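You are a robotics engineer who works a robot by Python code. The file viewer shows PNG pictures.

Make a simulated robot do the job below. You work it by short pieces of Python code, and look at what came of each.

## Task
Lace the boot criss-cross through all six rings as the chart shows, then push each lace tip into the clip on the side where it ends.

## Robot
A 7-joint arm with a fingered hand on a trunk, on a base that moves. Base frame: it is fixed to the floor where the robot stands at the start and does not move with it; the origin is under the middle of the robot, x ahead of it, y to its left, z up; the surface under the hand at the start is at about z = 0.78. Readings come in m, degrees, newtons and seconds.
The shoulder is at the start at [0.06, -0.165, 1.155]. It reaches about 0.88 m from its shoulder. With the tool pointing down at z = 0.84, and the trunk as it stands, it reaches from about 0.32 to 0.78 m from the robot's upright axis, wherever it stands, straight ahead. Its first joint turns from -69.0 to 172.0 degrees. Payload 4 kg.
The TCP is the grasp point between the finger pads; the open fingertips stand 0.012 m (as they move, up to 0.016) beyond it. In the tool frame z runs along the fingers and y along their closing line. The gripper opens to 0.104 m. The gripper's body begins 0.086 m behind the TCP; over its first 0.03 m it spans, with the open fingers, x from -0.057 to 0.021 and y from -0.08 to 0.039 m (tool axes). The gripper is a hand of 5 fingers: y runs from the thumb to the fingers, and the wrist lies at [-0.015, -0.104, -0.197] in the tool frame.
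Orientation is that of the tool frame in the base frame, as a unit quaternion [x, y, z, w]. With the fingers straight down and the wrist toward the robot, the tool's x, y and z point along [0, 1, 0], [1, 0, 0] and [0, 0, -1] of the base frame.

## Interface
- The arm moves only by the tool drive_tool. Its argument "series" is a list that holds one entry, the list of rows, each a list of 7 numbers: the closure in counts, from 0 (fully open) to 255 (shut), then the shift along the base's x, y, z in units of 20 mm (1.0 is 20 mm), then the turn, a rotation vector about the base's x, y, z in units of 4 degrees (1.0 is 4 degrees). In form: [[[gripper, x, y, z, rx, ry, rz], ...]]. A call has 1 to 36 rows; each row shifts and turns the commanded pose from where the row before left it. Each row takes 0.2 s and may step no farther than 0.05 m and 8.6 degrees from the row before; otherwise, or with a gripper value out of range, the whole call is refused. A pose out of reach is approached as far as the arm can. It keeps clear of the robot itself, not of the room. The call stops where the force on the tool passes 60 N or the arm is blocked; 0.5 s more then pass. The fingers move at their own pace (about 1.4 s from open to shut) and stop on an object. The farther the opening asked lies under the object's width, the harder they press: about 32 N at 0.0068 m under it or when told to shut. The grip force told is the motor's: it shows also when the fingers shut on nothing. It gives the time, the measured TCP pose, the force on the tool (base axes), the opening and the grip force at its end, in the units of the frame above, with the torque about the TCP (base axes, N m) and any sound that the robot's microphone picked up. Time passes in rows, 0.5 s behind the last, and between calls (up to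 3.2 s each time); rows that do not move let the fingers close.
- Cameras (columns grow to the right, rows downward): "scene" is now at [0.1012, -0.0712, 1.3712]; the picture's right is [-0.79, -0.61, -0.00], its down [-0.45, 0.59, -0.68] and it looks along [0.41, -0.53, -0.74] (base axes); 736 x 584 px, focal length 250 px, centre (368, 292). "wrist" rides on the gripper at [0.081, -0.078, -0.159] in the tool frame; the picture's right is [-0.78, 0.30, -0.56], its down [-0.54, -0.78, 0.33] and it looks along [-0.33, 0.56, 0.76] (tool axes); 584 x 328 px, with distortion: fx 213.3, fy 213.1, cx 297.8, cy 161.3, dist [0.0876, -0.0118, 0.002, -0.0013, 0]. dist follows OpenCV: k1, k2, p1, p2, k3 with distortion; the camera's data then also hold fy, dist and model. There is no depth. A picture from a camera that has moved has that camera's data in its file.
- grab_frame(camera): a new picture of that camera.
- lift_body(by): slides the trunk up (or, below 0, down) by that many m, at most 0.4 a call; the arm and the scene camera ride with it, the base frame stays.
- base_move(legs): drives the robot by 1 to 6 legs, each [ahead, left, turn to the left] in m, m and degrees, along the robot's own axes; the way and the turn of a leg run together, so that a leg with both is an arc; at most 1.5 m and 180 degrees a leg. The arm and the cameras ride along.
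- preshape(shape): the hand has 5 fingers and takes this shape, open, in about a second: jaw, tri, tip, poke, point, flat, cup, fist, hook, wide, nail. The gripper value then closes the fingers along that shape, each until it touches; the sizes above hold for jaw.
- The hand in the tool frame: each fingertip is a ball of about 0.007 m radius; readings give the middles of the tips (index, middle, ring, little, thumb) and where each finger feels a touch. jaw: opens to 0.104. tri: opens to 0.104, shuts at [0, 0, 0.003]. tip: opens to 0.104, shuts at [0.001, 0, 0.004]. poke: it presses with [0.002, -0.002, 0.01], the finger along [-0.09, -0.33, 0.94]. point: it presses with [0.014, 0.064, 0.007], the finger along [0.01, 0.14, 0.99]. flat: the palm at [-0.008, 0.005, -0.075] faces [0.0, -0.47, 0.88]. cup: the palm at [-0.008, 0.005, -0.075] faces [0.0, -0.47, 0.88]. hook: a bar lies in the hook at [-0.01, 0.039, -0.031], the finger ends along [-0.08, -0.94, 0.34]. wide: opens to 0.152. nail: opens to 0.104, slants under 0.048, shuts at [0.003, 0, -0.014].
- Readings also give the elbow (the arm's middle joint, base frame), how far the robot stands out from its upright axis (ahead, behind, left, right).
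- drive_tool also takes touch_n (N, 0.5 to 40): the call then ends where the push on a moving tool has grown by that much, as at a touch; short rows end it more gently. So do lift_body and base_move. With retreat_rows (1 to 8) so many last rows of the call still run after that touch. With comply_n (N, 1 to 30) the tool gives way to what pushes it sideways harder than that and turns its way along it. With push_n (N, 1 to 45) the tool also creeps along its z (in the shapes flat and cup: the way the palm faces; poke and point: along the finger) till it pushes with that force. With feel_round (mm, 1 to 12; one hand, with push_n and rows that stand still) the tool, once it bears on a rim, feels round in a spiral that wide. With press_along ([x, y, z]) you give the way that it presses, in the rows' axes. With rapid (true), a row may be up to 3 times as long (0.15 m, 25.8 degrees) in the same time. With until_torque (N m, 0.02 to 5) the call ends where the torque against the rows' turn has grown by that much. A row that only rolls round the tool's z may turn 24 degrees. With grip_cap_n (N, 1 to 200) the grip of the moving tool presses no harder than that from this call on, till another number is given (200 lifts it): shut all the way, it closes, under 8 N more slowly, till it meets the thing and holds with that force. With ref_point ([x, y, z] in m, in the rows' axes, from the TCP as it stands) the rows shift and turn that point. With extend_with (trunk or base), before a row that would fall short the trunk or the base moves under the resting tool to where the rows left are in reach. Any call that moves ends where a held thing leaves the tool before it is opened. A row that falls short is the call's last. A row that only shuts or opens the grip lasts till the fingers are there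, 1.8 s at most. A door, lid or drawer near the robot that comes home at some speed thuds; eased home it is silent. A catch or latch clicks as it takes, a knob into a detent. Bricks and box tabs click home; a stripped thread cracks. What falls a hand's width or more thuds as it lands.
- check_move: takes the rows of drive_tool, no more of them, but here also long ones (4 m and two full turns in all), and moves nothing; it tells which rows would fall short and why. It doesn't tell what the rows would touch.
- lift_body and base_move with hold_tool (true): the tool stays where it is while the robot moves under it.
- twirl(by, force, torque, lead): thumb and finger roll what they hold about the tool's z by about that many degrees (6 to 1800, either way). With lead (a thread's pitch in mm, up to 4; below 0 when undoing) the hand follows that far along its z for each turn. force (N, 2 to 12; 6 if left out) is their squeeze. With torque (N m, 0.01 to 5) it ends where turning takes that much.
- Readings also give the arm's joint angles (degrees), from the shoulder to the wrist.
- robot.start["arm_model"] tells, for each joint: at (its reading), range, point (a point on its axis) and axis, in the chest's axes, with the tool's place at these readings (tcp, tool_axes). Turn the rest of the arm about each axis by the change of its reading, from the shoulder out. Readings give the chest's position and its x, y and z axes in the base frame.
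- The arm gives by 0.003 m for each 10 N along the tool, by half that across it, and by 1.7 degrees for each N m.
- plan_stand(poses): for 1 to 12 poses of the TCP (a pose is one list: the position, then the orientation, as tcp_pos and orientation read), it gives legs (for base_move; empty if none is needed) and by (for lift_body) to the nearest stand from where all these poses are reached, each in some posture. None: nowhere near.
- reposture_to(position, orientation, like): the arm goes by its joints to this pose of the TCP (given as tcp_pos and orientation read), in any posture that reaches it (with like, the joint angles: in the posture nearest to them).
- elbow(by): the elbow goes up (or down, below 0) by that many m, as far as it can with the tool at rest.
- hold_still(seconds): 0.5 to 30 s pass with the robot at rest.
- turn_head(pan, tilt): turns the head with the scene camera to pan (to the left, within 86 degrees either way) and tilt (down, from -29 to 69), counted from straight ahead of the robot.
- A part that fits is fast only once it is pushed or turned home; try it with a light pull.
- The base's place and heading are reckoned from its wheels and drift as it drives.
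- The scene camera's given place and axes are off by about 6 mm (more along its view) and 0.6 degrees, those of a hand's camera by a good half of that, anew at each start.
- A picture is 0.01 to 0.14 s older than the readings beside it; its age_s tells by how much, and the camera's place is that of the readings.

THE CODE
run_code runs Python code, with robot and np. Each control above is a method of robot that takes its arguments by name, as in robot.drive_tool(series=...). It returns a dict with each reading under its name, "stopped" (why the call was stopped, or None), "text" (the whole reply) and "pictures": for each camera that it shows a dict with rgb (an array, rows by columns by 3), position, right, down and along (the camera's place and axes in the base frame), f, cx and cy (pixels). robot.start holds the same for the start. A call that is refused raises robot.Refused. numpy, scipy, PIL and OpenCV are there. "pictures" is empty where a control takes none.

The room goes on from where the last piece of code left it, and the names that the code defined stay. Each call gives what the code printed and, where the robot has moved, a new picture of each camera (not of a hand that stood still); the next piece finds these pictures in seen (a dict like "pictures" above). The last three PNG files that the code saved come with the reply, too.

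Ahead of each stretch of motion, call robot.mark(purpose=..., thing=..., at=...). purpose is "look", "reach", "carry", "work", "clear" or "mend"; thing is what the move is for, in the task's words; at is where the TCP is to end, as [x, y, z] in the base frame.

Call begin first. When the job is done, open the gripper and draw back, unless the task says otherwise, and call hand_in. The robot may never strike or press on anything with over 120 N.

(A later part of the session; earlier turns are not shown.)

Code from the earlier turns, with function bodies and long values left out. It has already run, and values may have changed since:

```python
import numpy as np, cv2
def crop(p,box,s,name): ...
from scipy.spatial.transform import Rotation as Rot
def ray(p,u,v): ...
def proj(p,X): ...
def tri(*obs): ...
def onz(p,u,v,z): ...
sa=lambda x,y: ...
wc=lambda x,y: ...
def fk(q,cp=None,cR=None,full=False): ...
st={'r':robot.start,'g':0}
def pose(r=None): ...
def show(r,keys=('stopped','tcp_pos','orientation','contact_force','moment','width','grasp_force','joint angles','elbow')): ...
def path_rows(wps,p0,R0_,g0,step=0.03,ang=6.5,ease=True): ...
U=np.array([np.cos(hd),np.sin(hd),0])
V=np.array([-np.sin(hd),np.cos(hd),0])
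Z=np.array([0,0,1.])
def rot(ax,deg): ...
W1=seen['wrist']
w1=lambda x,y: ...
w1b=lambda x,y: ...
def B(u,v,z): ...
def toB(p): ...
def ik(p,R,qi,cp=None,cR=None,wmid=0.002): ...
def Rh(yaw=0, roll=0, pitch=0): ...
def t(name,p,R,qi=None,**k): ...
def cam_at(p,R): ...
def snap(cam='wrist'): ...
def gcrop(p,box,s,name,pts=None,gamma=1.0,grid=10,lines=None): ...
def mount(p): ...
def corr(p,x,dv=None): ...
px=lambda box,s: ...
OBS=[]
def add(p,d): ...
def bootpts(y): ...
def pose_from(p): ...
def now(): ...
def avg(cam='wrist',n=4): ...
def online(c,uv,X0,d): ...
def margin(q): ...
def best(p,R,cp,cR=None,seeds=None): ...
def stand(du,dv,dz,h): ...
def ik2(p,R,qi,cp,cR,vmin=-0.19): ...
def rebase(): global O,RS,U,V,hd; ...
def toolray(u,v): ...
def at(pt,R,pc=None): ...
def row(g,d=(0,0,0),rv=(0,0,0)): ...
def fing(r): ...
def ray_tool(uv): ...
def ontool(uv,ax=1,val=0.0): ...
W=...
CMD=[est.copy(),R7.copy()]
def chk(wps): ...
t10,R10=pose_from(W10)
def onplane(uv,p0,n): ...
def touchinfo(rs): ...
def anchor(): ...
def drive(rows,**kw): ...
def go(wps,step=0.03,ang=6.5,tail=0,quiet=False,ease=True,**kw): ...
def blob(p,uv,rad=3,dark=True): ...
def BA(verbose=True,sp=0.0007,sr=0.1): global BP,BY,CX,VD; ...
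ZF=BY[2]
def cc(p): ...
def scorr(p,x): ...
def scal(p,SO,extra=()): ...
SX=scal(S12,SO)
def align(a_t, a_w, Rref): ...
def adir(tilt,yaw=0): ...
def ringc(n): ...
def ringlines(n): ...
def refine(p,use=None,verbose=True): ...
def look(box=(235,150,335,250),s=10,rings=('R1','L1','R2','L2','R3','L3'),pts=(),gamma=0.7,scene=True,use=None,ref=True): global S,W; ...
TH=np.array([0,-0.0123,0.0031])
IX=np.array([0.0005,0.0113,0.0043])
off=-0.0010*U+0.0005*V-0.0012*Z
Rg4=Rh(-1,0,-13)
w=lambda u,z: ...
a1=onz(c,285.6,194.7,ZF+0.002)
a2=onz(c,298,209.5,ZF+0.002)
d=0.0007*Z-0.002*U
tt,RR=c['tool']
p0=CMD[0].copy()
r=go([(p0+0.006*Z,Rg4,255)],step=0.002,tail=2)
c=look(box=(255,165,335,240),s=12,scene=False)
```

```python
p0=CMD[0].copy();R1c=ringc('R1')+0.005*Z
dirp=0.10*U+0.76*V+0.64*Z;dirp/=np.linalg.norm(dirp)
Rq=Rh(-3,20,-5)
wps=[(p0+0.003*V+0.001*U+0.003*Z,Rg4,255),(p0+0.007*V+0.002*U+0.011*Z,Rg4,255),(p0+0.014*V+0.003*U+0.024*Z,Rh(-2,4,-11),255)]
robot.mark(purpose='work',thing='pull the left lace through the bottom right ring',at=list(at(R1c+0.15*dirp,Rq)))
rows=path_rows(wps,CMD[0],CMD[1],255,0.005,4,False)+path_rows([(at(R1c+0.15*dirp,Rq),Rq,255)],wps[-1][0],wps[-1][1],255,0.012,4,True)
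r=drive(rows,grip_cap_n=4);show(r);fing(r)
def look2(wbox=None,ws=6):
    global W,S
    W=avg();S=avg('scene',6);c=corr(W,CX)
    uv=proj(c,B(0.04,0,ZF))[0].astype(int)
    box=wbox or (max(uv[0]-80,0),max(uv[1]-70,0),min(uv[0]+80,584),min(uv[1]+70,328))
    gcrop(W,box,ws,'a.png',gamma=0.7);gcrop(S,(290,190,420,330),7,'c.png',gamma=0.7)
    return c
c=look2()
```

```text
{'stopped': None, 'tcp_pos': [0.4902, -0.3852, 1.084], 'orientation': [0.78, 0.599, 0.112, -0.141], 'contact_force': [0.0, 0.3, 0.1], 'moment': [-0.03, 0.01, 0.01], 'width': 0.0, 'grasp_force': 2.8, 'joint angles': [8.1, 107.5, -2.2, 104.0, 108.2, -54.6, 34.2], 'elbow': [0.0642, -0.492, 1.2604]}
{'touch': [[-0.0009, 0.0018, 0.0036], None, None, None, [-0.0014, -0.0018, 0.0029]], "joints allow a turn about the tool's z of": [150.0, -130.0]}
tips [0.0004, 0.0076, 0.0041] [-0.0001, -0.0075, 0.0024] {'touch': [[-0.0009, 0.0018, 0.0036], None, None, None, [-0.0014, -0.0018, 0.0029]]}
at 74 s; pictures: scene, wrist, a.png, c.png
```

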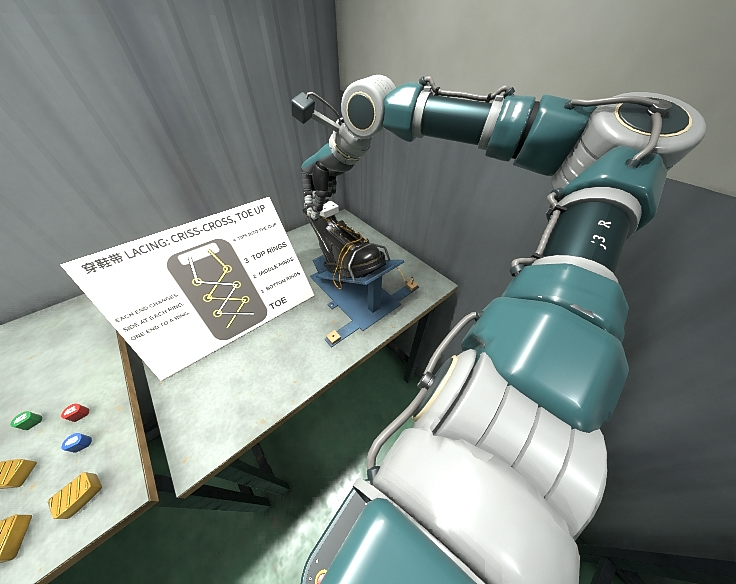

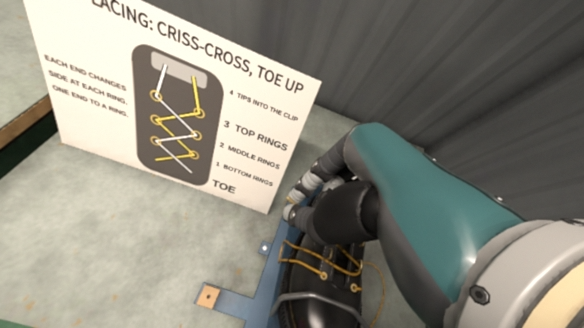

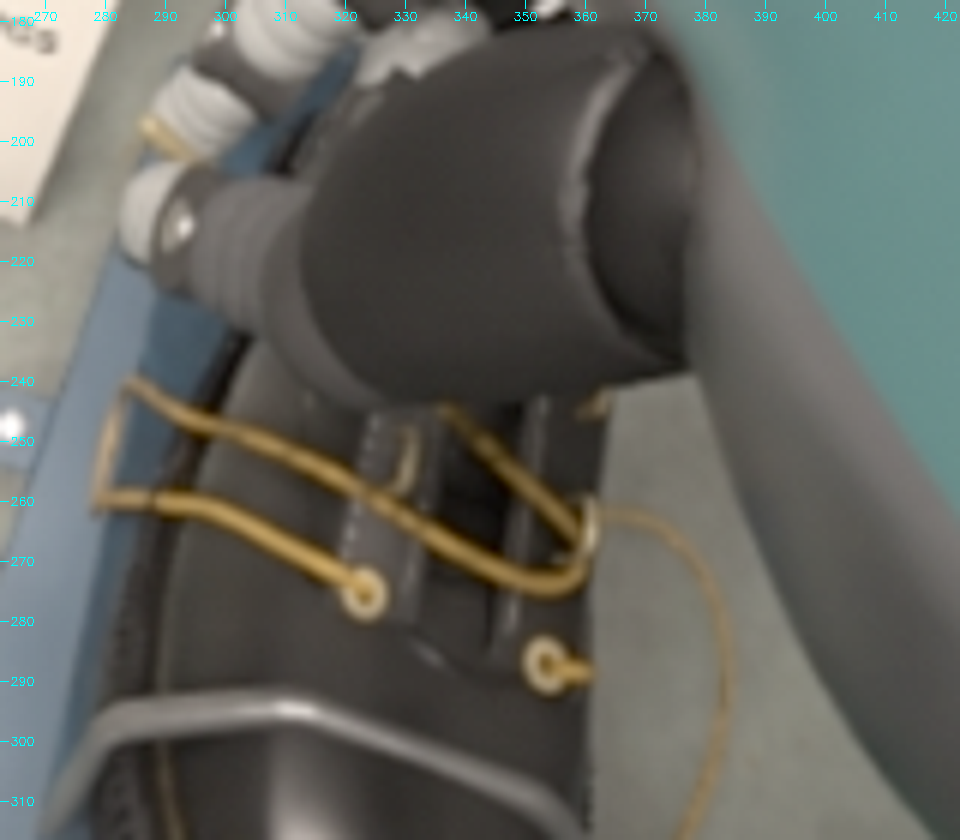

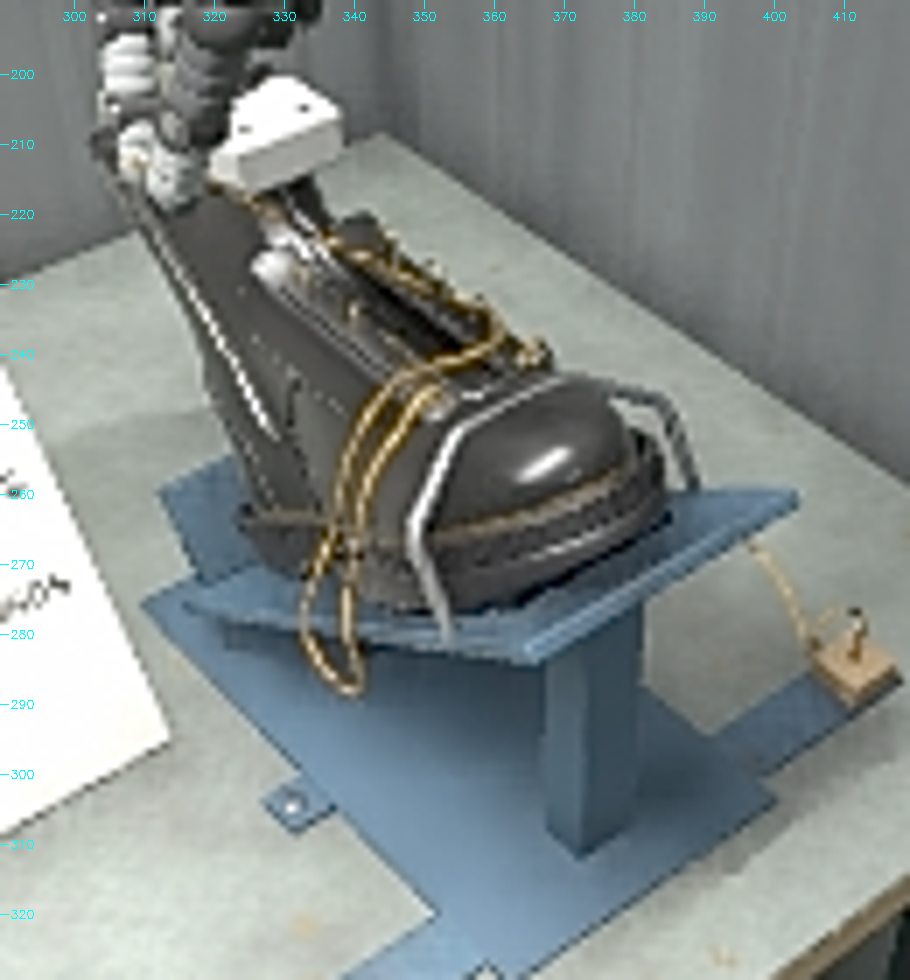

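```python
dirp=0.07*U+0.85*V+0.52*Z;dirp/=np.linalg.norm(dirp)
tp=at(R1c+0.36*dirp,Rq)
robot.mark(purpose='work',thing='pull the left lace through the bottom right ring',at=list(tp))
r=go([(tp,Rq,255)],step=0.016,tail=0);fing(r)
c=look2(wbox=(330,180,520,328),ws=5)
```

```text
{'stopped': None, 'tcp_pos': [0.5426, -0.2002, 1.1752], 'orientation': [0.78, 0.599, 0.112, -0.141], 'contact_force': [0.0, -0.3, 0.7], 'moment': [-0.02, 0.01, -0.02], 'width': 0.0, 'grasp_force': 3.4, 'joint angles': [-16.3, 135.8, 26.5, 104.0, 120.1, -47.9, 56.2], 'elbow': [0.1485, -0.3963, 1.3894]}
{'touch': [[0.0003, 0.0021, 0.0038], None, None, None, [0.0003, -0.0024, 0.004]], "joints allow a turn about the tool's z of": [90.0, -150.0]}
reading-cmd mm [ 0.  -0.4 -0. ] at [0.0509 0.2847 1.1752]
tips [0.0004, 0.0076, 0.0041] [0.0011, -0.0079, 0.0032] {'touch': [[0.0003, 0.0021, 0.0038], None, None, None, [0.0003, -0.0024, 0.004]]}
at 78 s; pictures: scene, wrist, a.png, c.png
```

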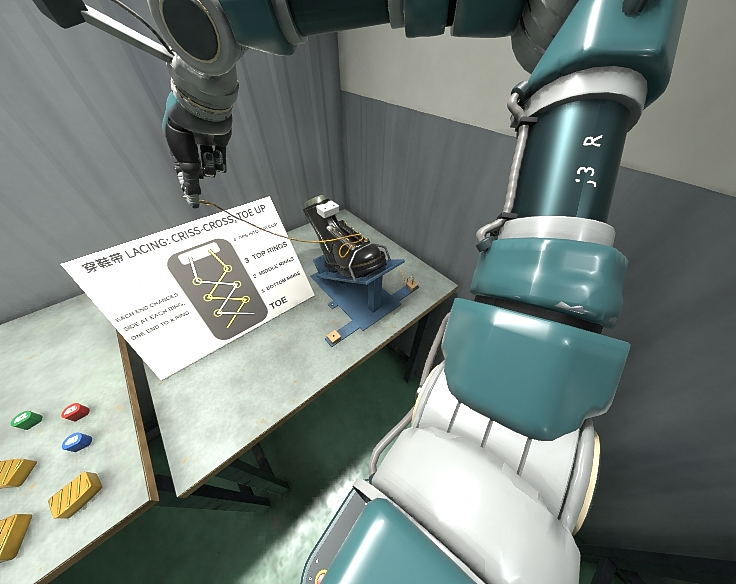

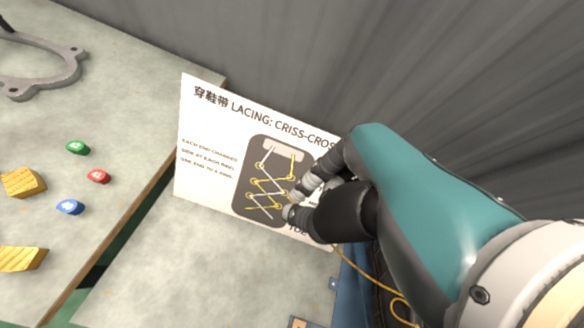

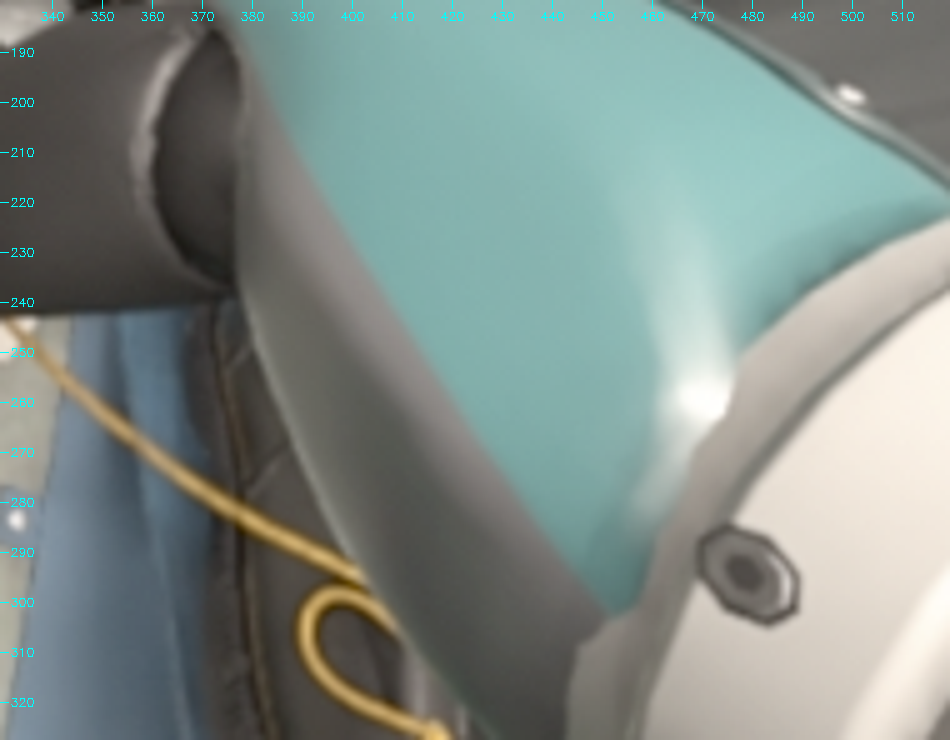

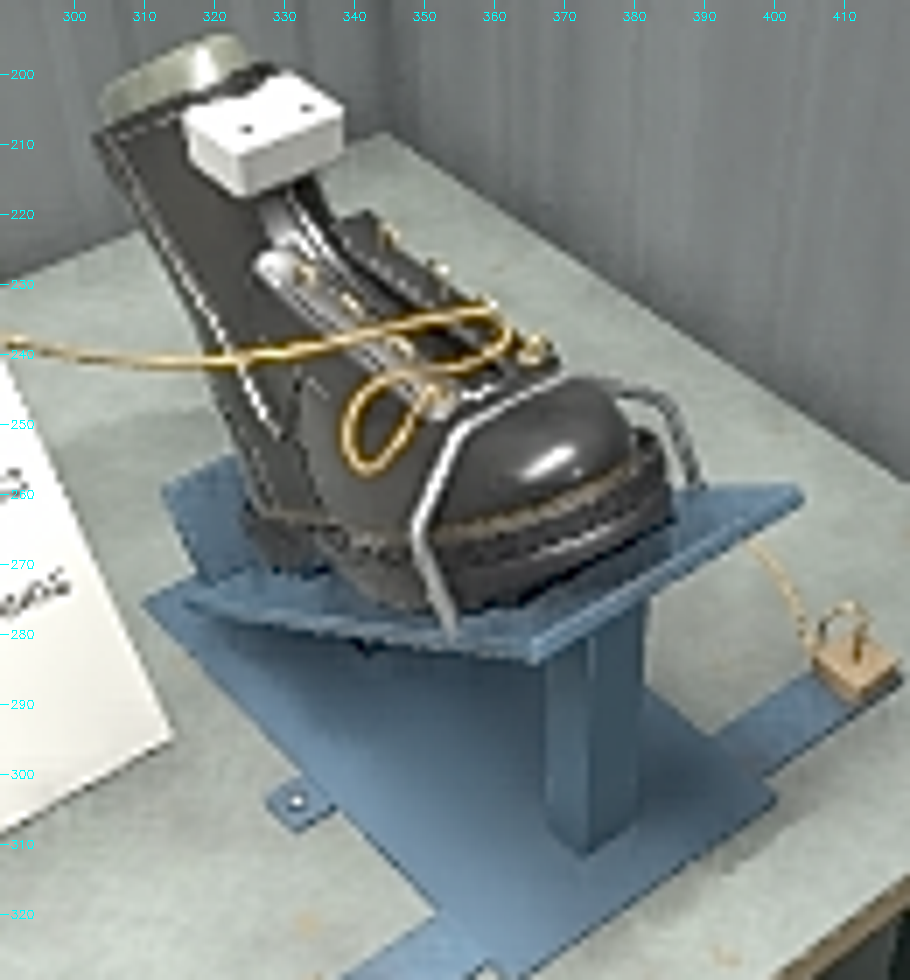

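```python
dirp=0.29*U+0.83*V+0.47*Z;dirp/=np.linalg.norm(dirp)
Rq=Rh(-12,20,-5)
tp=at(R1c+0.445*dirp,Rq)
robot.mark(purpose='work',thing='pull the left lace through the bottom right ring',at=list(tp))
r=go([(tp,Rq,255)],step=0.012,tail=0);fing(r)
S=avg('scene',8);gcrop(S,(300,205,390,275),11,'c.png',gamma=0.7)
```

```text
{'stopped': None, 'tcp_pos': [0.6589, -0.1602, 1.1972], 'orientation': [0.824, 0.538, 0.121, -0.128], 'contact_force': [0.6, -0.3, 0.1], 'moment': [0.02, -0.02, -0.02], 'width': 0.0, 'grasp_force': 3.0, 'joint angles': [-42.1, 144.5, 52.4, 79.2, 108.1, -60.2, 66.7], 'elbow': [0.2601, -0.3501, 1.3573]}
{'touch': [[0.0001, 0.0018, 0.0033], None, None, None, [0.0, -0.0024, 0.0033]], "joints allow a turn about the tool's z of": [20.0, -100.0]}
reading-cmd mm [ 1.  -0.7 -0.4] at [0.1548 0.3489 1.1976]
tips [0.0004, 0.0076, 0.0041] [0.0004, -0.0084, 0.0033] {'touch': [[0.0001, 0.0018, 0.0033], None, None, None, [0.0, -0.0024, 0.0033]]}
at 83 s; pictures: scene, wrist, c.png
```

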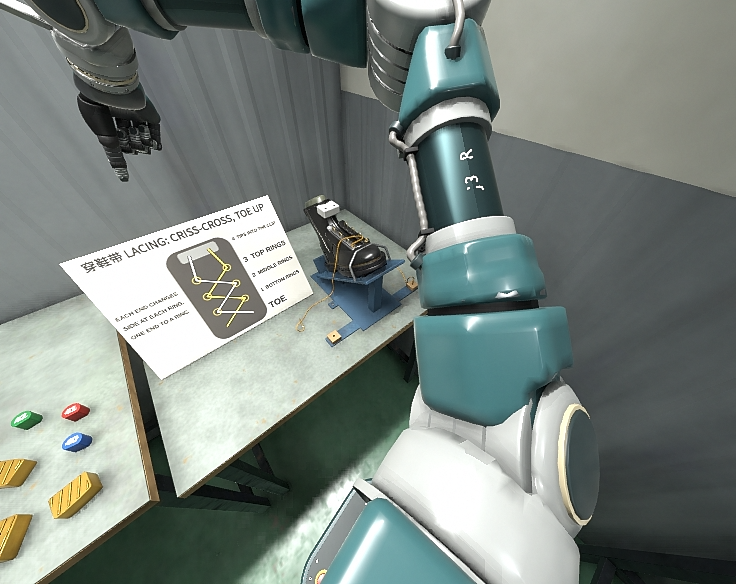

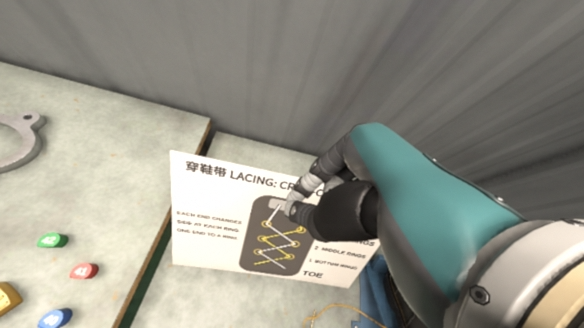

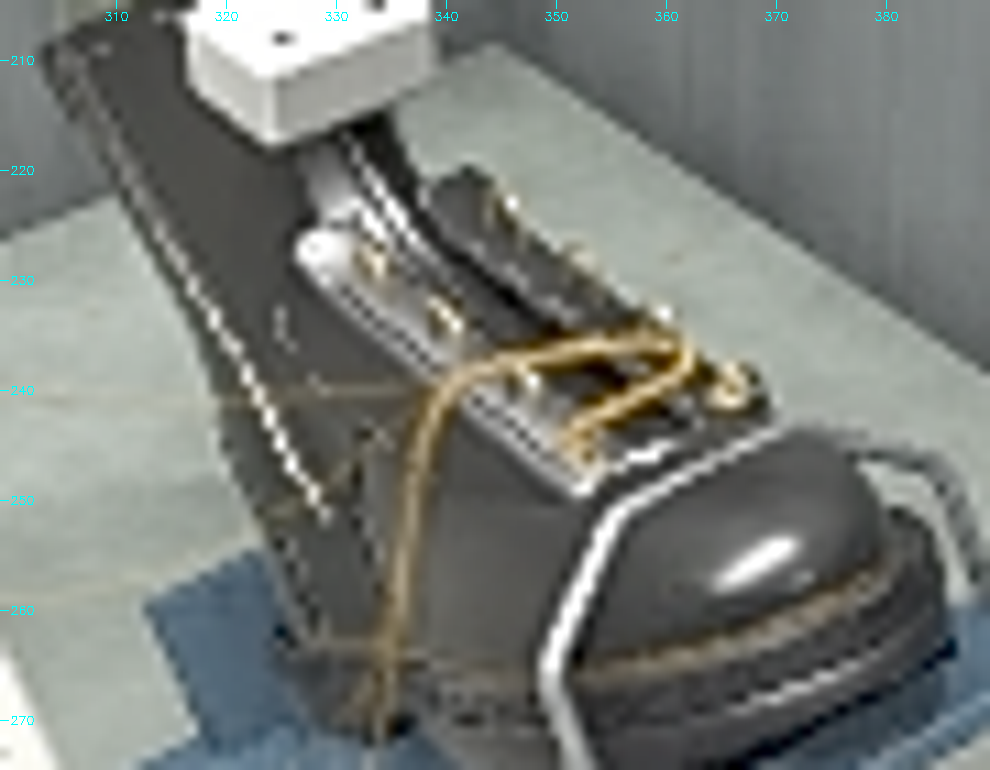

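```python
S=avg('scene',8);W=avg();gcrop(S,(280,195,430,350),7,'c.png',gamma=0.8)
gcrop(W,(290,270,410,328),8,'a.png',gamma=0.8)
cs=scorr(S,SX)
for uv in [(298,330),(303,330),(300,320),(310,305),(327,297)]: print(toB(onz(cs,*uv,0.784)))
```

```text
[0.0103 0.2101 0.784 ]
[0.0016 0.1996 0.784 ]
[0.0365 0.1891 0.784 ]
[0.066  0.1389 0.784 ]
[0.0606 0.0822 0.784 ]
at 83 s; pictures: c.png, a.png
```

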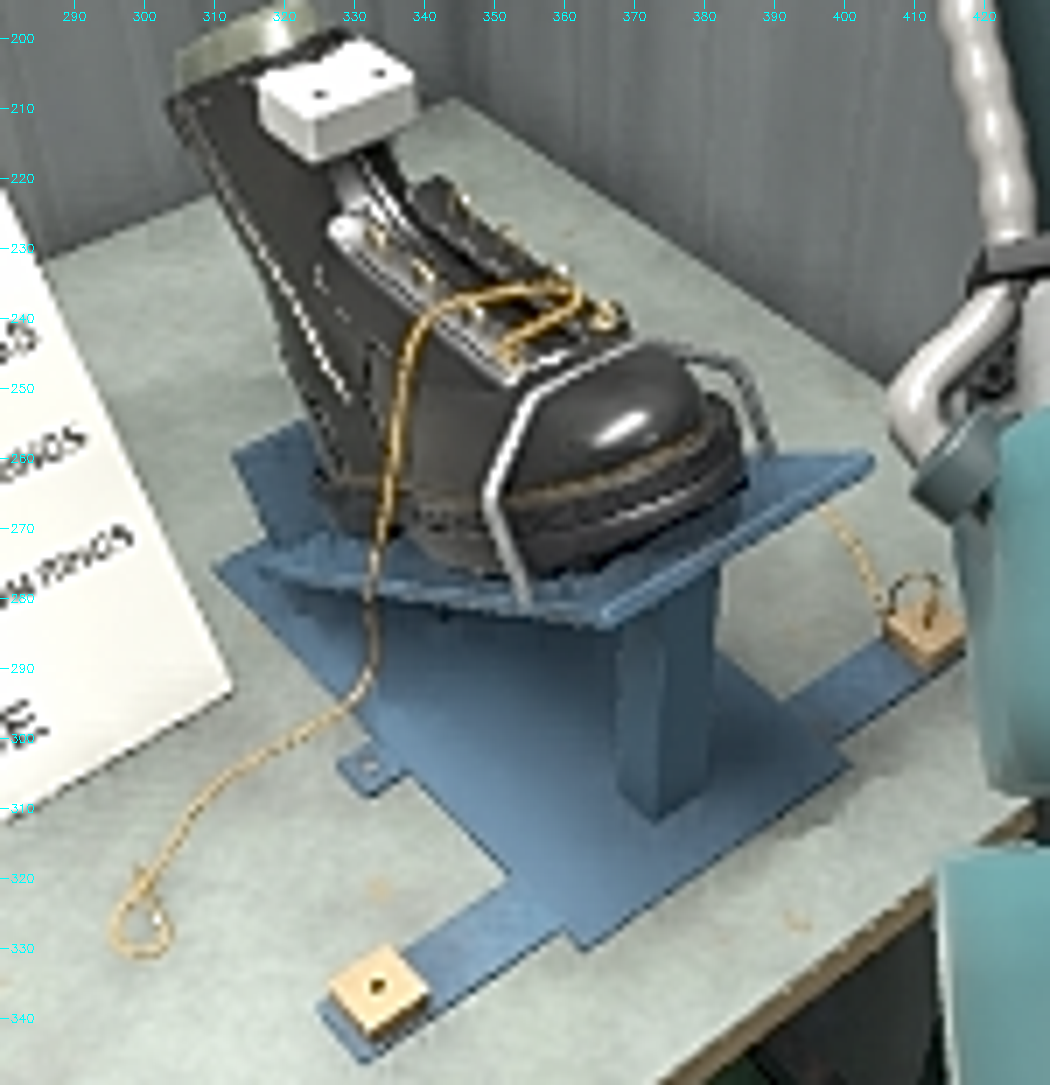

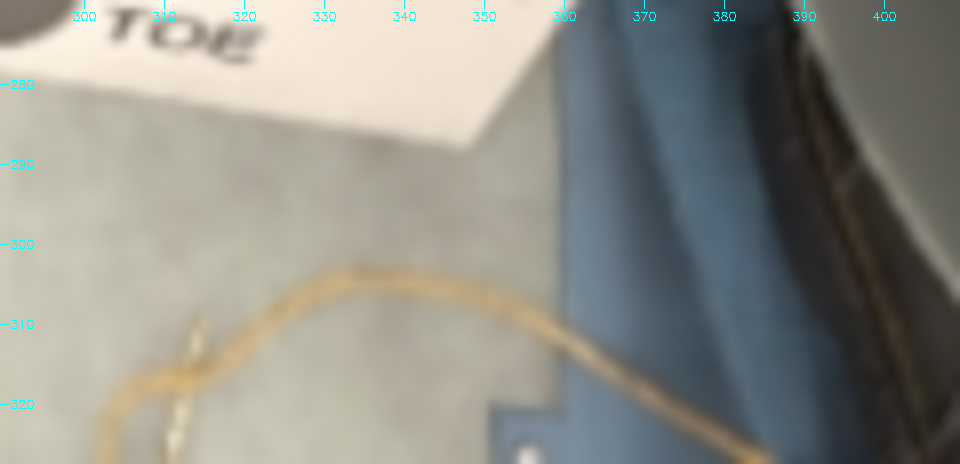

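```python
def handspheres(g=255,shape='tip'):
    yi=0.008+max(0,(255-g))/255*0.052
    if shape=='tip':
        S_=[(0.001,yi,0.004,0.0058,'idx'),(0,-yi,0.003,0.007,'thumb'),(0.001,yi+0.013,-0.010,0.0085,'idxDIP'),(0.001,0.6*yi+0.029,-0.032,0.010,'idxPIP'),(0,-yi-0.009,-0.008,0.0095,'thumb2'),(0,-yi-0.018,-0.02,0.012,'thIP')]
    else:
        S_=[(0.003,yi,-0.0135,0.0065,'idx'),(0.002,-yi,-0.0145,0.0075,'thumb'),(0.002,yi+0.014,-0.022,0.0085,'idxDIP'),(0.002,0.6*yi+0.036,-0.040,0.010,'idxPIP'),(0.001,-yi-0.025,-0.03,0.012,'thIP')]
    S_+=[(0.003,0.030,-0.055,0.011,'idxP'),(0.003,0.022,-0.075,0.017,'MCP'),(0,-0.045,-0.055,0.018,'thM'),(0,-0.05,-0.095,0.025,'thB'),
     (-0.010,0.002,-0.034,0.009,'midDIP'),(-0.011,0.029,-0.035,0.010,'midPIP'),(-0.027,0,-0.04,0.009,'rDIP'),(-0.028,0.027,-0.04,0.010,'rPIP'),(-0.04,0,-0.048,0.009,'lDIP'),(-0.044,0.02,-0.05,0.010,'lPIP'),
     (-0.012,0.008,-0.085,0.032,'palm'),(-0.034,0.008,-0.085,0.026,'palm'),(-0.018,-0.045,-0.125,0.04,'palm2'),(-0.015,-0.075,-0.16,0.042,'flange'),(-0.015,-0.104,-0.197,0.052,'wrist'),(0.087,-0.088,-0.172,0.03,'cam'),(0.04,-0.10,-0.185,0.015,'brk')]
    return S_
def envboxes():
    E=[('table',(-0.16,0.48),(-0.28,0.57),(0.70,0.782)),('wall',(-1,1),(-0.5,-0.30),(0,3)),('toe',(-0.085,-0.005),(-0.05,0.05),(0.9,ZF-0.002)),('body',(-0.005,0.17),(-0.03,0.03),(0.85,ZF-0.012)),('body2',(-0.005,0.17),(-0.048,0.048),(0.85,ZF-0.03)),
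       ('flapL',(-0.005,0.108),(0.008,0.03),(0.95,ZF)),('flapR',(-0.005,0.108),(-0.03,-0.008),(0.95,ZF)),('clip',(0.1165,0.153),(-0.0245,0.0245),(1.006,1.0262)),('shaft',(0.14,0.23),(-0.038,0.038),(0.9,1.02)),('shaft2',(0.165,0.23),(-0.035,0.035),(0.9,1.04)),
       ('plate',(-0.10,-0.02),(-0.068,0.068),(0.91,0.965)),('plate2',(-0.02,0.2),(-0.068,0.068),(0.8,0.925)),('blockL',(-0.087,-0.058),(0.135,0.165),(0.78,0.799)),('blockR',(-0.087,-0.058),(-0.165,-0.135),(0.78,0.799)),('post',(-0.08,-0.04),(-0.015,0.015),(0.78,0.95))]
    for i in range(3):
        uc=BY[4]+i*BY[5]
        for s_,sg in(('L',1),('R',-1)): E.append((f'{s_}{i+1}',(uc-0.0068,uc+0.0068),(sg*0.02-0.001,sg*0.02+0.001),(ZF,ZF+0.0126)))
    for k in range(13):
        f=k/12;E.append(('card',(0.088+0.145*f,0.3),(0.11,0.53),(0.782+0.27*f-0.01,0.782+0.27*f+0.012)))
    return E
def clear(p,R,g=255,shape='tip',n=4,skip=()):
    out=[]
    for x,y,z,r_,nm in handspheres(g,shape):
        q=toB(p+R@np.array([x,y,z]))
        for e in envboxes():
            if e[0] in skip: continue
            lo=np.array([a[0] for a in e[1:]]);hi=np.array([a[1] for a in e[1:]])
            out.append((np.linalg.norm(np.maximum(0,np.maximum(lo-q,q-hi)))-r_,nm,e[0]))
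    out.sort();return [(round(d*1000,1),a,b) for d,a,b in out[:n]]
def pathclear(wps,shape='tip',skip=()):
    rows=path_rows(wps,CMD[0],CMD[1],st['g'],0.015,4,False);p,R=CMD[0].copy(),CMD[1].copy();res=[]
    for i,w in enumerate(rows):
        p=p+np.array(w[1:4])*0.02;R=Rot.from_rotvec(np.radians(np.array(w[4:7])*4)).as_matrix()@R
        res.append((clear(p,R,w[0],shape,1,skip)[0],i,len(rows)))
    res.sort();return [(float(a[0]),a[1],a[2],i,n) for a,i,n in res[:3]]
ag=(t10+np.array([0.3932,-0.3041,0.8153]))/2+R10@np.array([0.0006,0.0008,0.0033]);print('left sleeve by touch',toB(ag),'BA hole',toB(BP['bL_h']))
hR=B(-0.0715,-0.150,0.7987)
Rp=Rh(60,-75)
wps=[(B(0.04,0.10,1.16),Rh(0,5),230),(B(0.0,-0.10,1.08),Rh(25,-20),210),(B(-0.05,-0.165,0.98),Rh(50,-50),205),(B(-0.10,-0.15,0.875),Rh(60,-65),205)]
print(chk(wps),pathclear(wps));print(clear(at(hR+0.016*Z,Rp),Rp,205))
q=np.array(st['r']['joint angles'])
for w in wps: q=t('w',w[0],w[1],q)
```

```text
left sleeve by touch [-0.0701  0.1508  0.8132] BA hole [-0.0743  0.1493  0.7993]
every row is in reach
 [(20.7, 'MCP', 'plate', 46, 51), (22.8, 'palm', 'plate', 47, 51), (23.5, 'MCP', 'plate', 45, 51)]
[(np.float64(9.4), 'idx', 'blockR'), (np.float64(9.4), 'thumb', 'blockR'), (np.float64(11.5), 'thumb2', 'blockR'), (np.float64(17.7), 'idxDIP', 'blockR')]
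w                      [ -5. 110.  24. 104.  97. -69.  37.] 0.0 0.0 elbow [-0.33 -0.09  1.28] wrist [-0.06  0.07  1.36]
w                      [-19.  74.  56. 100.  73. -87. -25.] 0.0 0.0 elbow [-0.37 -0.11  1.08] wrist [-0.12 -0.1   1.27]
w                      [-22.  42.  68. 108.  72. -74. -85.] 0.0 0.0 elbow [-0.46 -0.04  0.93] wrist [-0.23 -0.15  1.12]
w                      [ -22.   19.   71.  106.   85.  -68. -128.] 0.0 0.0 elbow [-0.51  0.06  0.86] wrist [-0.3  -0.15  0.97]
at 83 s; pictures: scene, wrist
```

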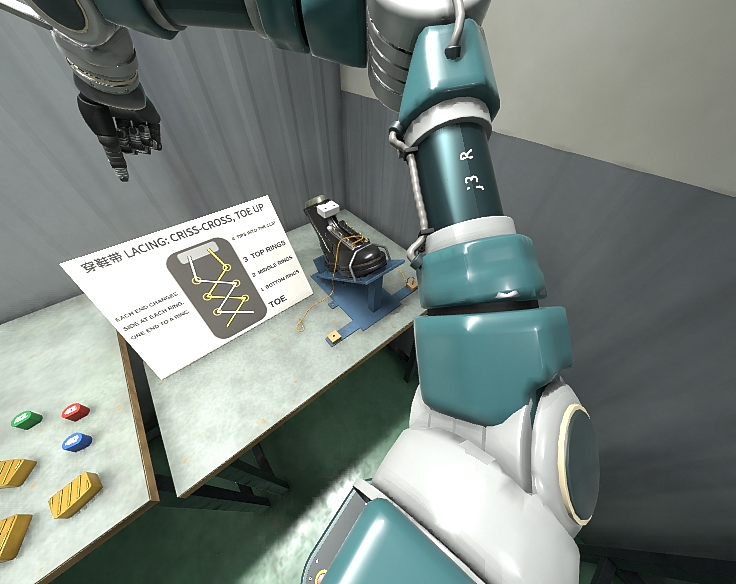

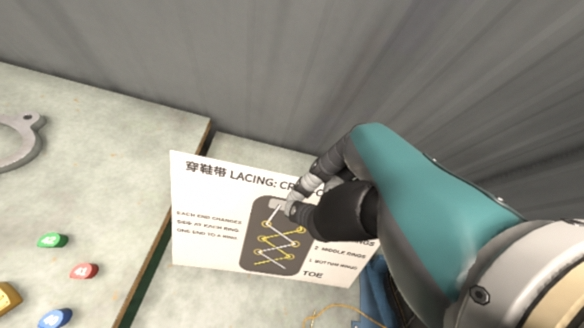

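```python
robot.mark(purpose='reach',thing='right lace tip',at=list(wps[-1][0]))
r=go(wps[:3],step=0.035,ang=7,tail=1)
Wa=avg();c=corr(Wa,CX);uv=proj(c,hR)[0];print(uv)
u0,v0=int(uv[0]),int(uv[1])
gcrop(Wa,(u0-30,v0-30,u0+40,v0+30),15,'a.png',grid=5,gamma=0.8,pts=proj(c,[hR,hR+0.0195*Z]))
```

```text
{'stopped': None, 'tcp_pos': [0.3472, -0.6182, 0.9774], 'orientation': [0.405, 0.81, -0.184, 0.382], 'contact_force': [0.2, 1.2, 0.7], 'moment': [0.03, -0.01, 0.01], 'width': 0.0204, 'grasp_force': 0.0, 'joint angles': [-24.2, 42.1, 68.1, 108.5, 73.0, -71.9, -84.1], 'elbow': [-0.0315, -0.407, 0.9344]}
{"joints allow a turn about the tool's z of": [360.0, -150.0]}
reading-cmd mm [-0.2 -0.9 -2.6] at [-0.05  -0.165  0.98 ]
[109.5223 151.3497]
at 88 s; pictures: scene, wrist, a.png
```

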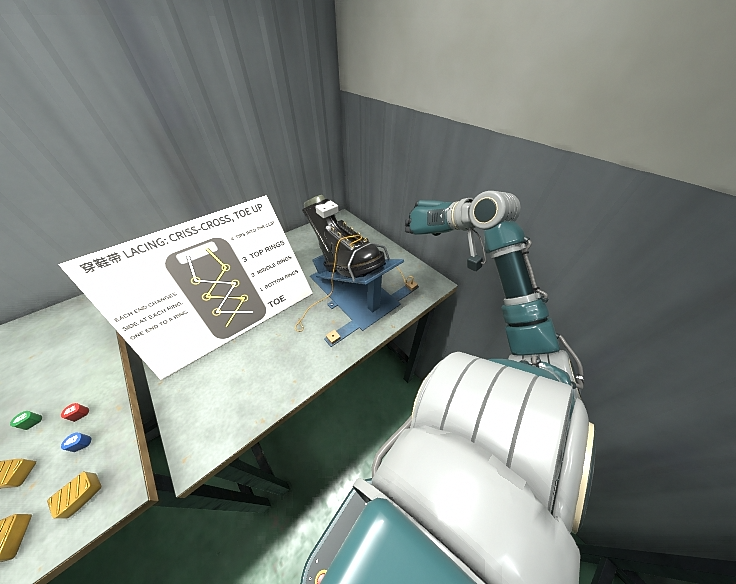

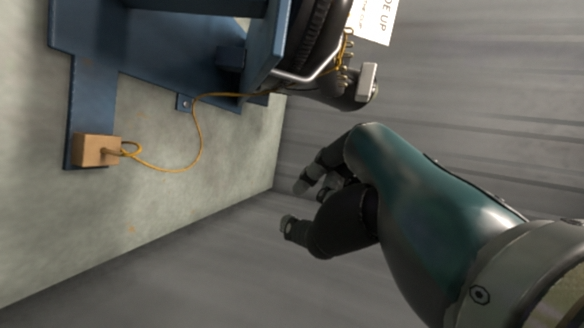

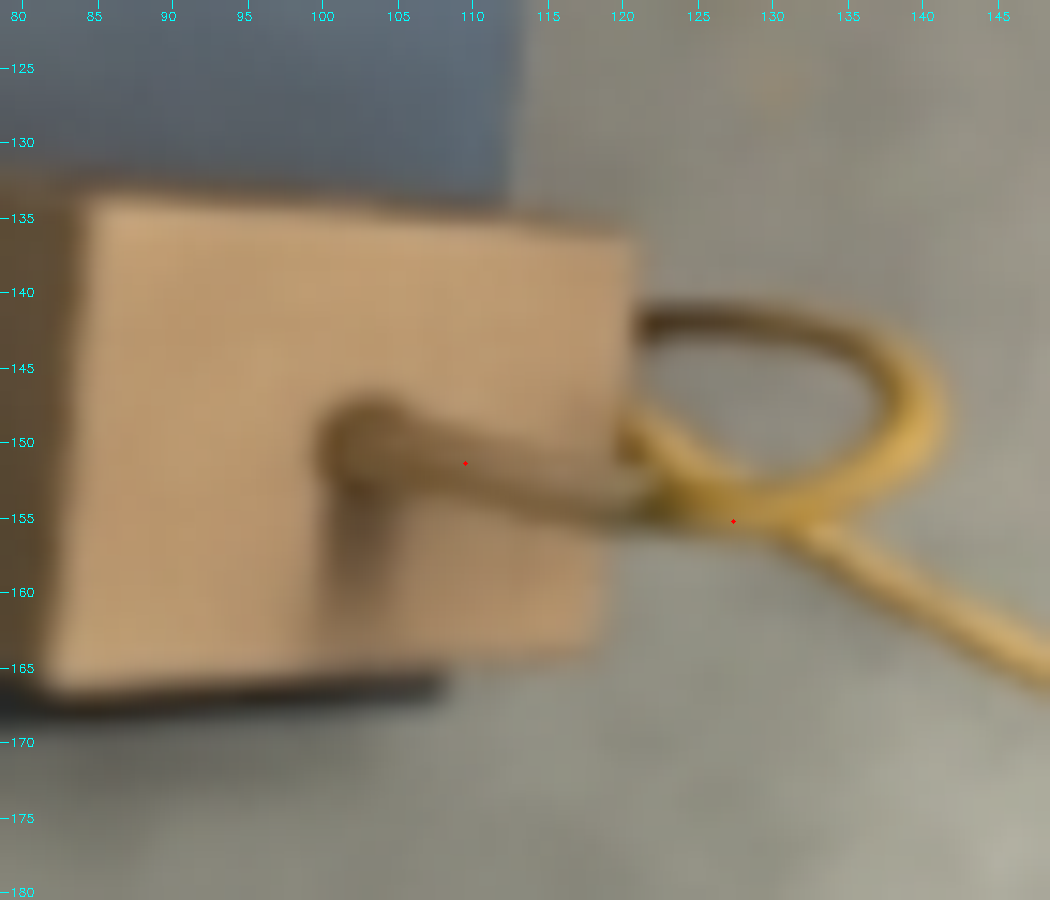

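```python
b8=px((190,190),8)
add(Wa,{'bR_nl':(84.5,133.2),'bR_fl':(121,135.8),'bR_fr':(118.3,164.3),'bR_nr':(81.3,166.7),'bR_h':(102.7,150.3)})
add(W1,{'bR_fl':b8(222,735)+(0.6,),'bR_fr':b8(340,770)+(0.6,),'bR_nr':b8(277,927)+(0.6,),'bR_nl':b8(157,885)+(0.6,),'bR_h':b8(255,830)+(0.5,)})
r=go(wps[3:],step=0.025,ang=6,tail=2)
Wb=avg();c=corr(Wb,CX);uv=proj(c,hR)[0];print(uv)
u0,v0=int(uv[0]),int(uv[1]);bxb=(u0-35,v0-30,u0+40,v0+30);print(bxb)
gcrop(Wb,bxb,14,'a.png',grid=5,gamma=0.8,pts=proj(c,[hR,hR+0.0195*Z]))
c=corr(Wa,CX);gcrop(Wa,(320,15,390,115),10,'b.png',grid=5,gamma=0.6,lines=[proj(c,ringlines(n)) for n in ('R1','R2','R3','L1')],pts=proj(c,[BP['clipL'],BP['clipR']]))
```

```text
{'stopped': None, 'tcp_pos': [0.2997, -0.5915, 0.8746], 'orientation': [0.307, 0.785, -0.192, 0.503], 'contact_force': [0.8, 0.5, -0.6], 'moment': [-0.01, 0.02, -0.01], 'width': 0.0204, 'grasp_force': 0.0, 'joint angles': [-25.5, 19.9, 69.5, 106.4, 87.7, -64.7, -127.3], 'elbow': [-0.069, -0.2974, 0.8697]}
{'mean force': [0.06, 0.37, 0.17], "joints allow a turn about the tool's z of": [120.0, -190.0]}
reading-cmd mm [-2.1  0.4 -0.4] at [-0.1   -0.15   0.875]
[226.4225 176.8032]
(191, 146, 266, 206)
at 90 s; pictures: scene, wrist, a.png, b.png
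```

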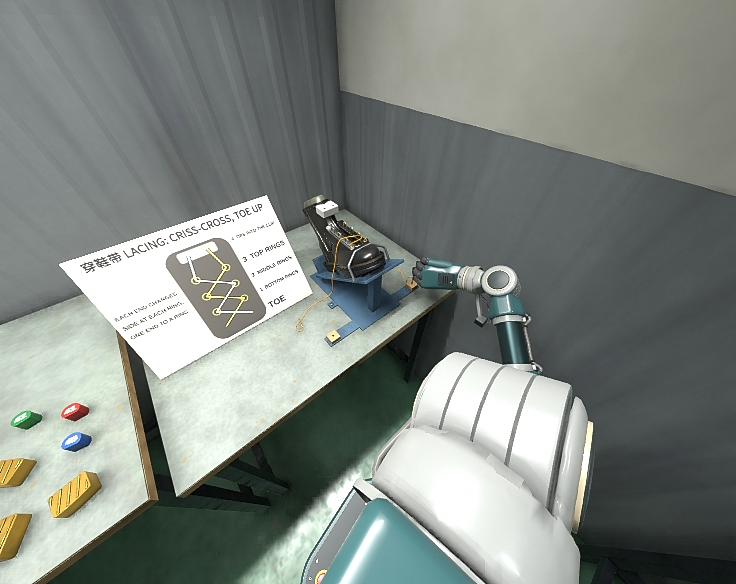

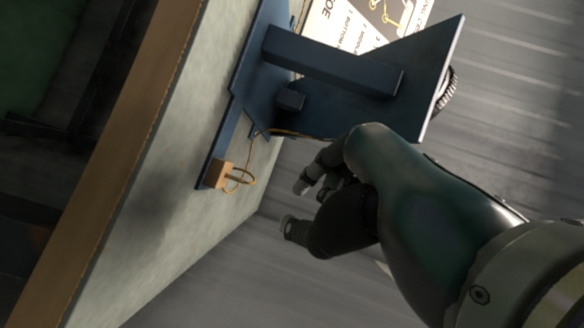

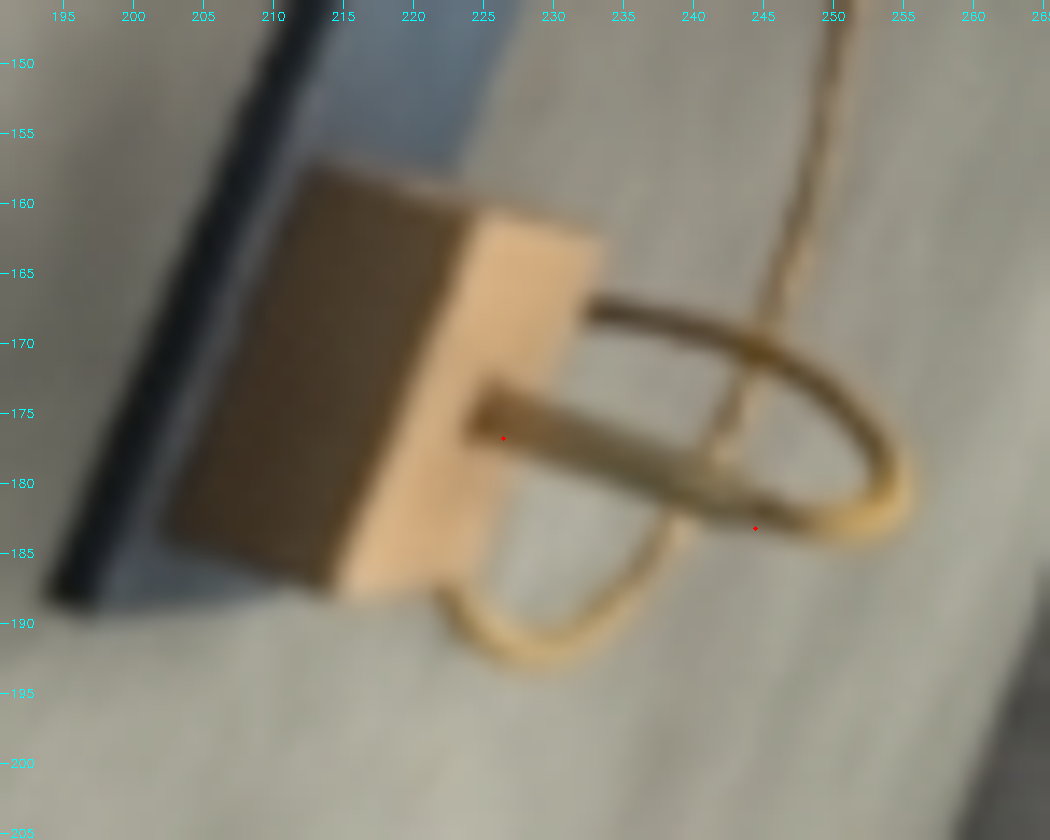

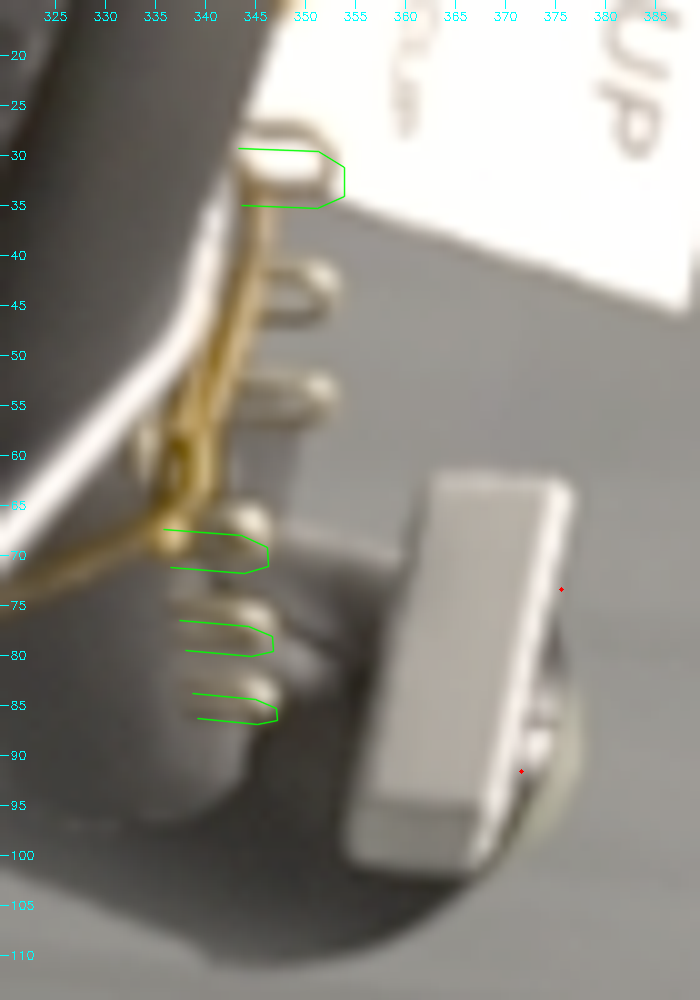

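```python
a=px((191,146),14)
add(Wb,{'bR_nl':a(482,203),'bR_fl':a(608,235),'bR_fr':a(470,585)+(0.7,),'bR_nr':a(330,602),'bR_h':a(488,412),'aR_top':a(748,503)+(0.5,)})
add(Wa,{'aR_top':(123.3,153.7,0.7),'L1t':(352.6,30.6,0.6),'L2t':(352.6,43.6,0.6),'L3t':(352.4,54.3,0.6),'R1t':(345.6,68,0.7),'R2t':(346.2,77,0.6),'R3t':(346.4,84.4,0.6)})
s=BA();print(st['r']['robot x, y, heading'])
for k in sorted(BP):
    if k[0] in 'ab': print(k,toB(BP[k]))
i=0
for v,dd in VD:
    oo=[o for o in OBS if o[0] is v];c=corr(v,CX,dd)
    if v is Wa or v is Wb: print({o[1]:tuple((proj(c,BP[o[1]])[0]-o[2]).round(1).tolist()) for o in oo})
```

```text
rms 0.6083228173600772 mount mm [0.6831 1.9206 0.6928] [-0.0149  0.1391 -0.0275] sd [0.6937 0.626  0.7843]
boot [ 0.4317 -0.4668  0.9797 -0.2206  0.0256  0.0299  0.0198  0.0116  0.0115  0.0004  0.1248  0.0135  0.047   0.0201] -12.639313468989947 sd mm [0.6 0.5 0.8 3.3 0.2 0.2 0.1 0.2 0.2 0.3 0.6 0.2 0.4 0.2]
views [[-0.8  0.4 -0.4  0.6  1.  -0.1]
 [ 0.4  0.7  0.3  0.1 -0.2  0.8]
 [ 0.1 -0.2 -0.2 -0.5 -0.4 -0.3]
 [-0.3 -0.2 -0.6 -0.1  0.1  0.1]
 [-0.1  1.1  0.6  0.2  0.1 -0.1]
 [ 0.5 -0.7 -0.2 -1.4 -0.5  0.4]
 [ 0.2 -0.3  0.2  2.1 -0.5 -1.7]
 [-0.1 -0.5  0.2 -0.2  0.1  0. ]]
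[0.0019, -0.0003, 0.1]
aL_top [-0.0745  0.1499  0.8188]
aR_top [-0.0736 -0.1486  0.818 ]
bL_fl [-0.0594  0.1631  0.7983]
bL_fr [-0.0595  0.1363  0.7976]
bL_h [-0.0738  0.1496  0.7994]
bL_nl [-0.0864  0.1636  0.7977]
bL_nr [-0.088   0.1355  0.7979]
bR_fl [-0.0615 -0.1344  0.7981]
bR_fr [-0.0606 -0.1628  0.7974]
bR_h [-0.0756 -0.1487  0.7987]
bR_nl [-0.0888 -0.1343  0.7975]
bR_nr [-0.0892 -0.1626  0.798 ]
{'bR_nl': (-0.1, -0.1), 'bR_fl': (-0.1, -0.1), 'bR_fr': (0.1, -0.0), 'bR_nr': (-0.0, -0.2), 'bR_h': (0.1, 0.0), 'aR_top': (-0.0, 0.4), 'L1t': (0.4, -0.0), 'L2t': (0.1, 0.4), 'L3t': (0.0, 0.4), 'R1t': (-0.0, 0.3), 'R2t': (-0.1, 0.2), 'R3t': (0.1, 0.0)}
{'bR_nl': (0.1, 0.2), 'bR_fl': (0.1, -0.0), 'bR_fr': (-0.2, -0.3), 'bR_nr': (-0.0, 0.3), 'bR_h': (-0.1, -0.0), 'aR_top': (0.0, -0.2)}
at 90 s; pictures: none, as the robot has not moved
```

```python
rebase();ZF=BY[2]
axR=BP['aR_top']-BP['bR_h'];axR/=np.linalg.norm(axR);gp=BP['aR_top']-0.0035*axR
Rp=Rh(60,-73);PC=np.array([0.0004,0.0002,0.0031])
wps=[(at(gp-0.02*Rp[:,2]+0.008*Z,Rp),Rp,212),(at(gp,Rp),Rp,218)]
print(pathclear(wps))
robot.mark(purpose='reach',thing='right lace tip',at=list(wps[-1][0]))
r=go(wps,step=0.009,ang=3,tail=3);fing(r)
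Wc=avg();c=corr(Wc,CX);tt,RR=c['tool'];tips=tt+Wc['tips'][[0,4]]@RR.T
print('grip point in tool: cam',RR.T@(gp-tt),'reading',RR.T@(gp-r['tcp_pos']),'cmd',RR.T@(gp-CMD[0]))
gcrop(Wc,(255,165,320,230),15,'a.png',gamma=0.7,pts=proj(c,np.vstack([tips,BP['bR_h'],BP['aR_top'],BP['bR_nl'],BP['bR_nr']])),grid=5)
```

```text
[(8.8, 'idx', 'blockR', 4, 5), (17.7, 'thumb', 'blockR', 3, 5), (28.3, 'idx', 'blockR', 2, 5)]
{'stopped': None, 'tcp_pos': [0.3238, -0.5938, 0.8158], 'orientation': [0.291, 0.749, -0.214, 0.556], 'contact_force': [0.5, -1.0, 1.1], 'moment': [0.03, 0.01, 0.03], 'width': 0.0167, 'grasp_force': 0.0, 'joint angles': [-18.8, 14.3, 65.9, 97.2, 90.9, -60.4, -148.1], 'elbow': [-0.0392, -0.2664, 0.8425]}
{'mean force': [0.01, 0.13, -0.08], "joints allow a turn about the tool's z of": [120.0, -220.0]}
reading-cmd mm [-1.4  0.6  0. ] at [-0.0759 -0.1478  0.8158]
tips [-0.0002, 0.0146, 0.0035] [-0.0003, -0.0162, 0.0027] {}
grip point in tool: cam [0.0013 0.0013 0.0043] reading [0.     0.0007 0.0045] cmd [0.0004 0.0002 0.0031]
at 93 s; pictures: scene, wrist, a.png
```

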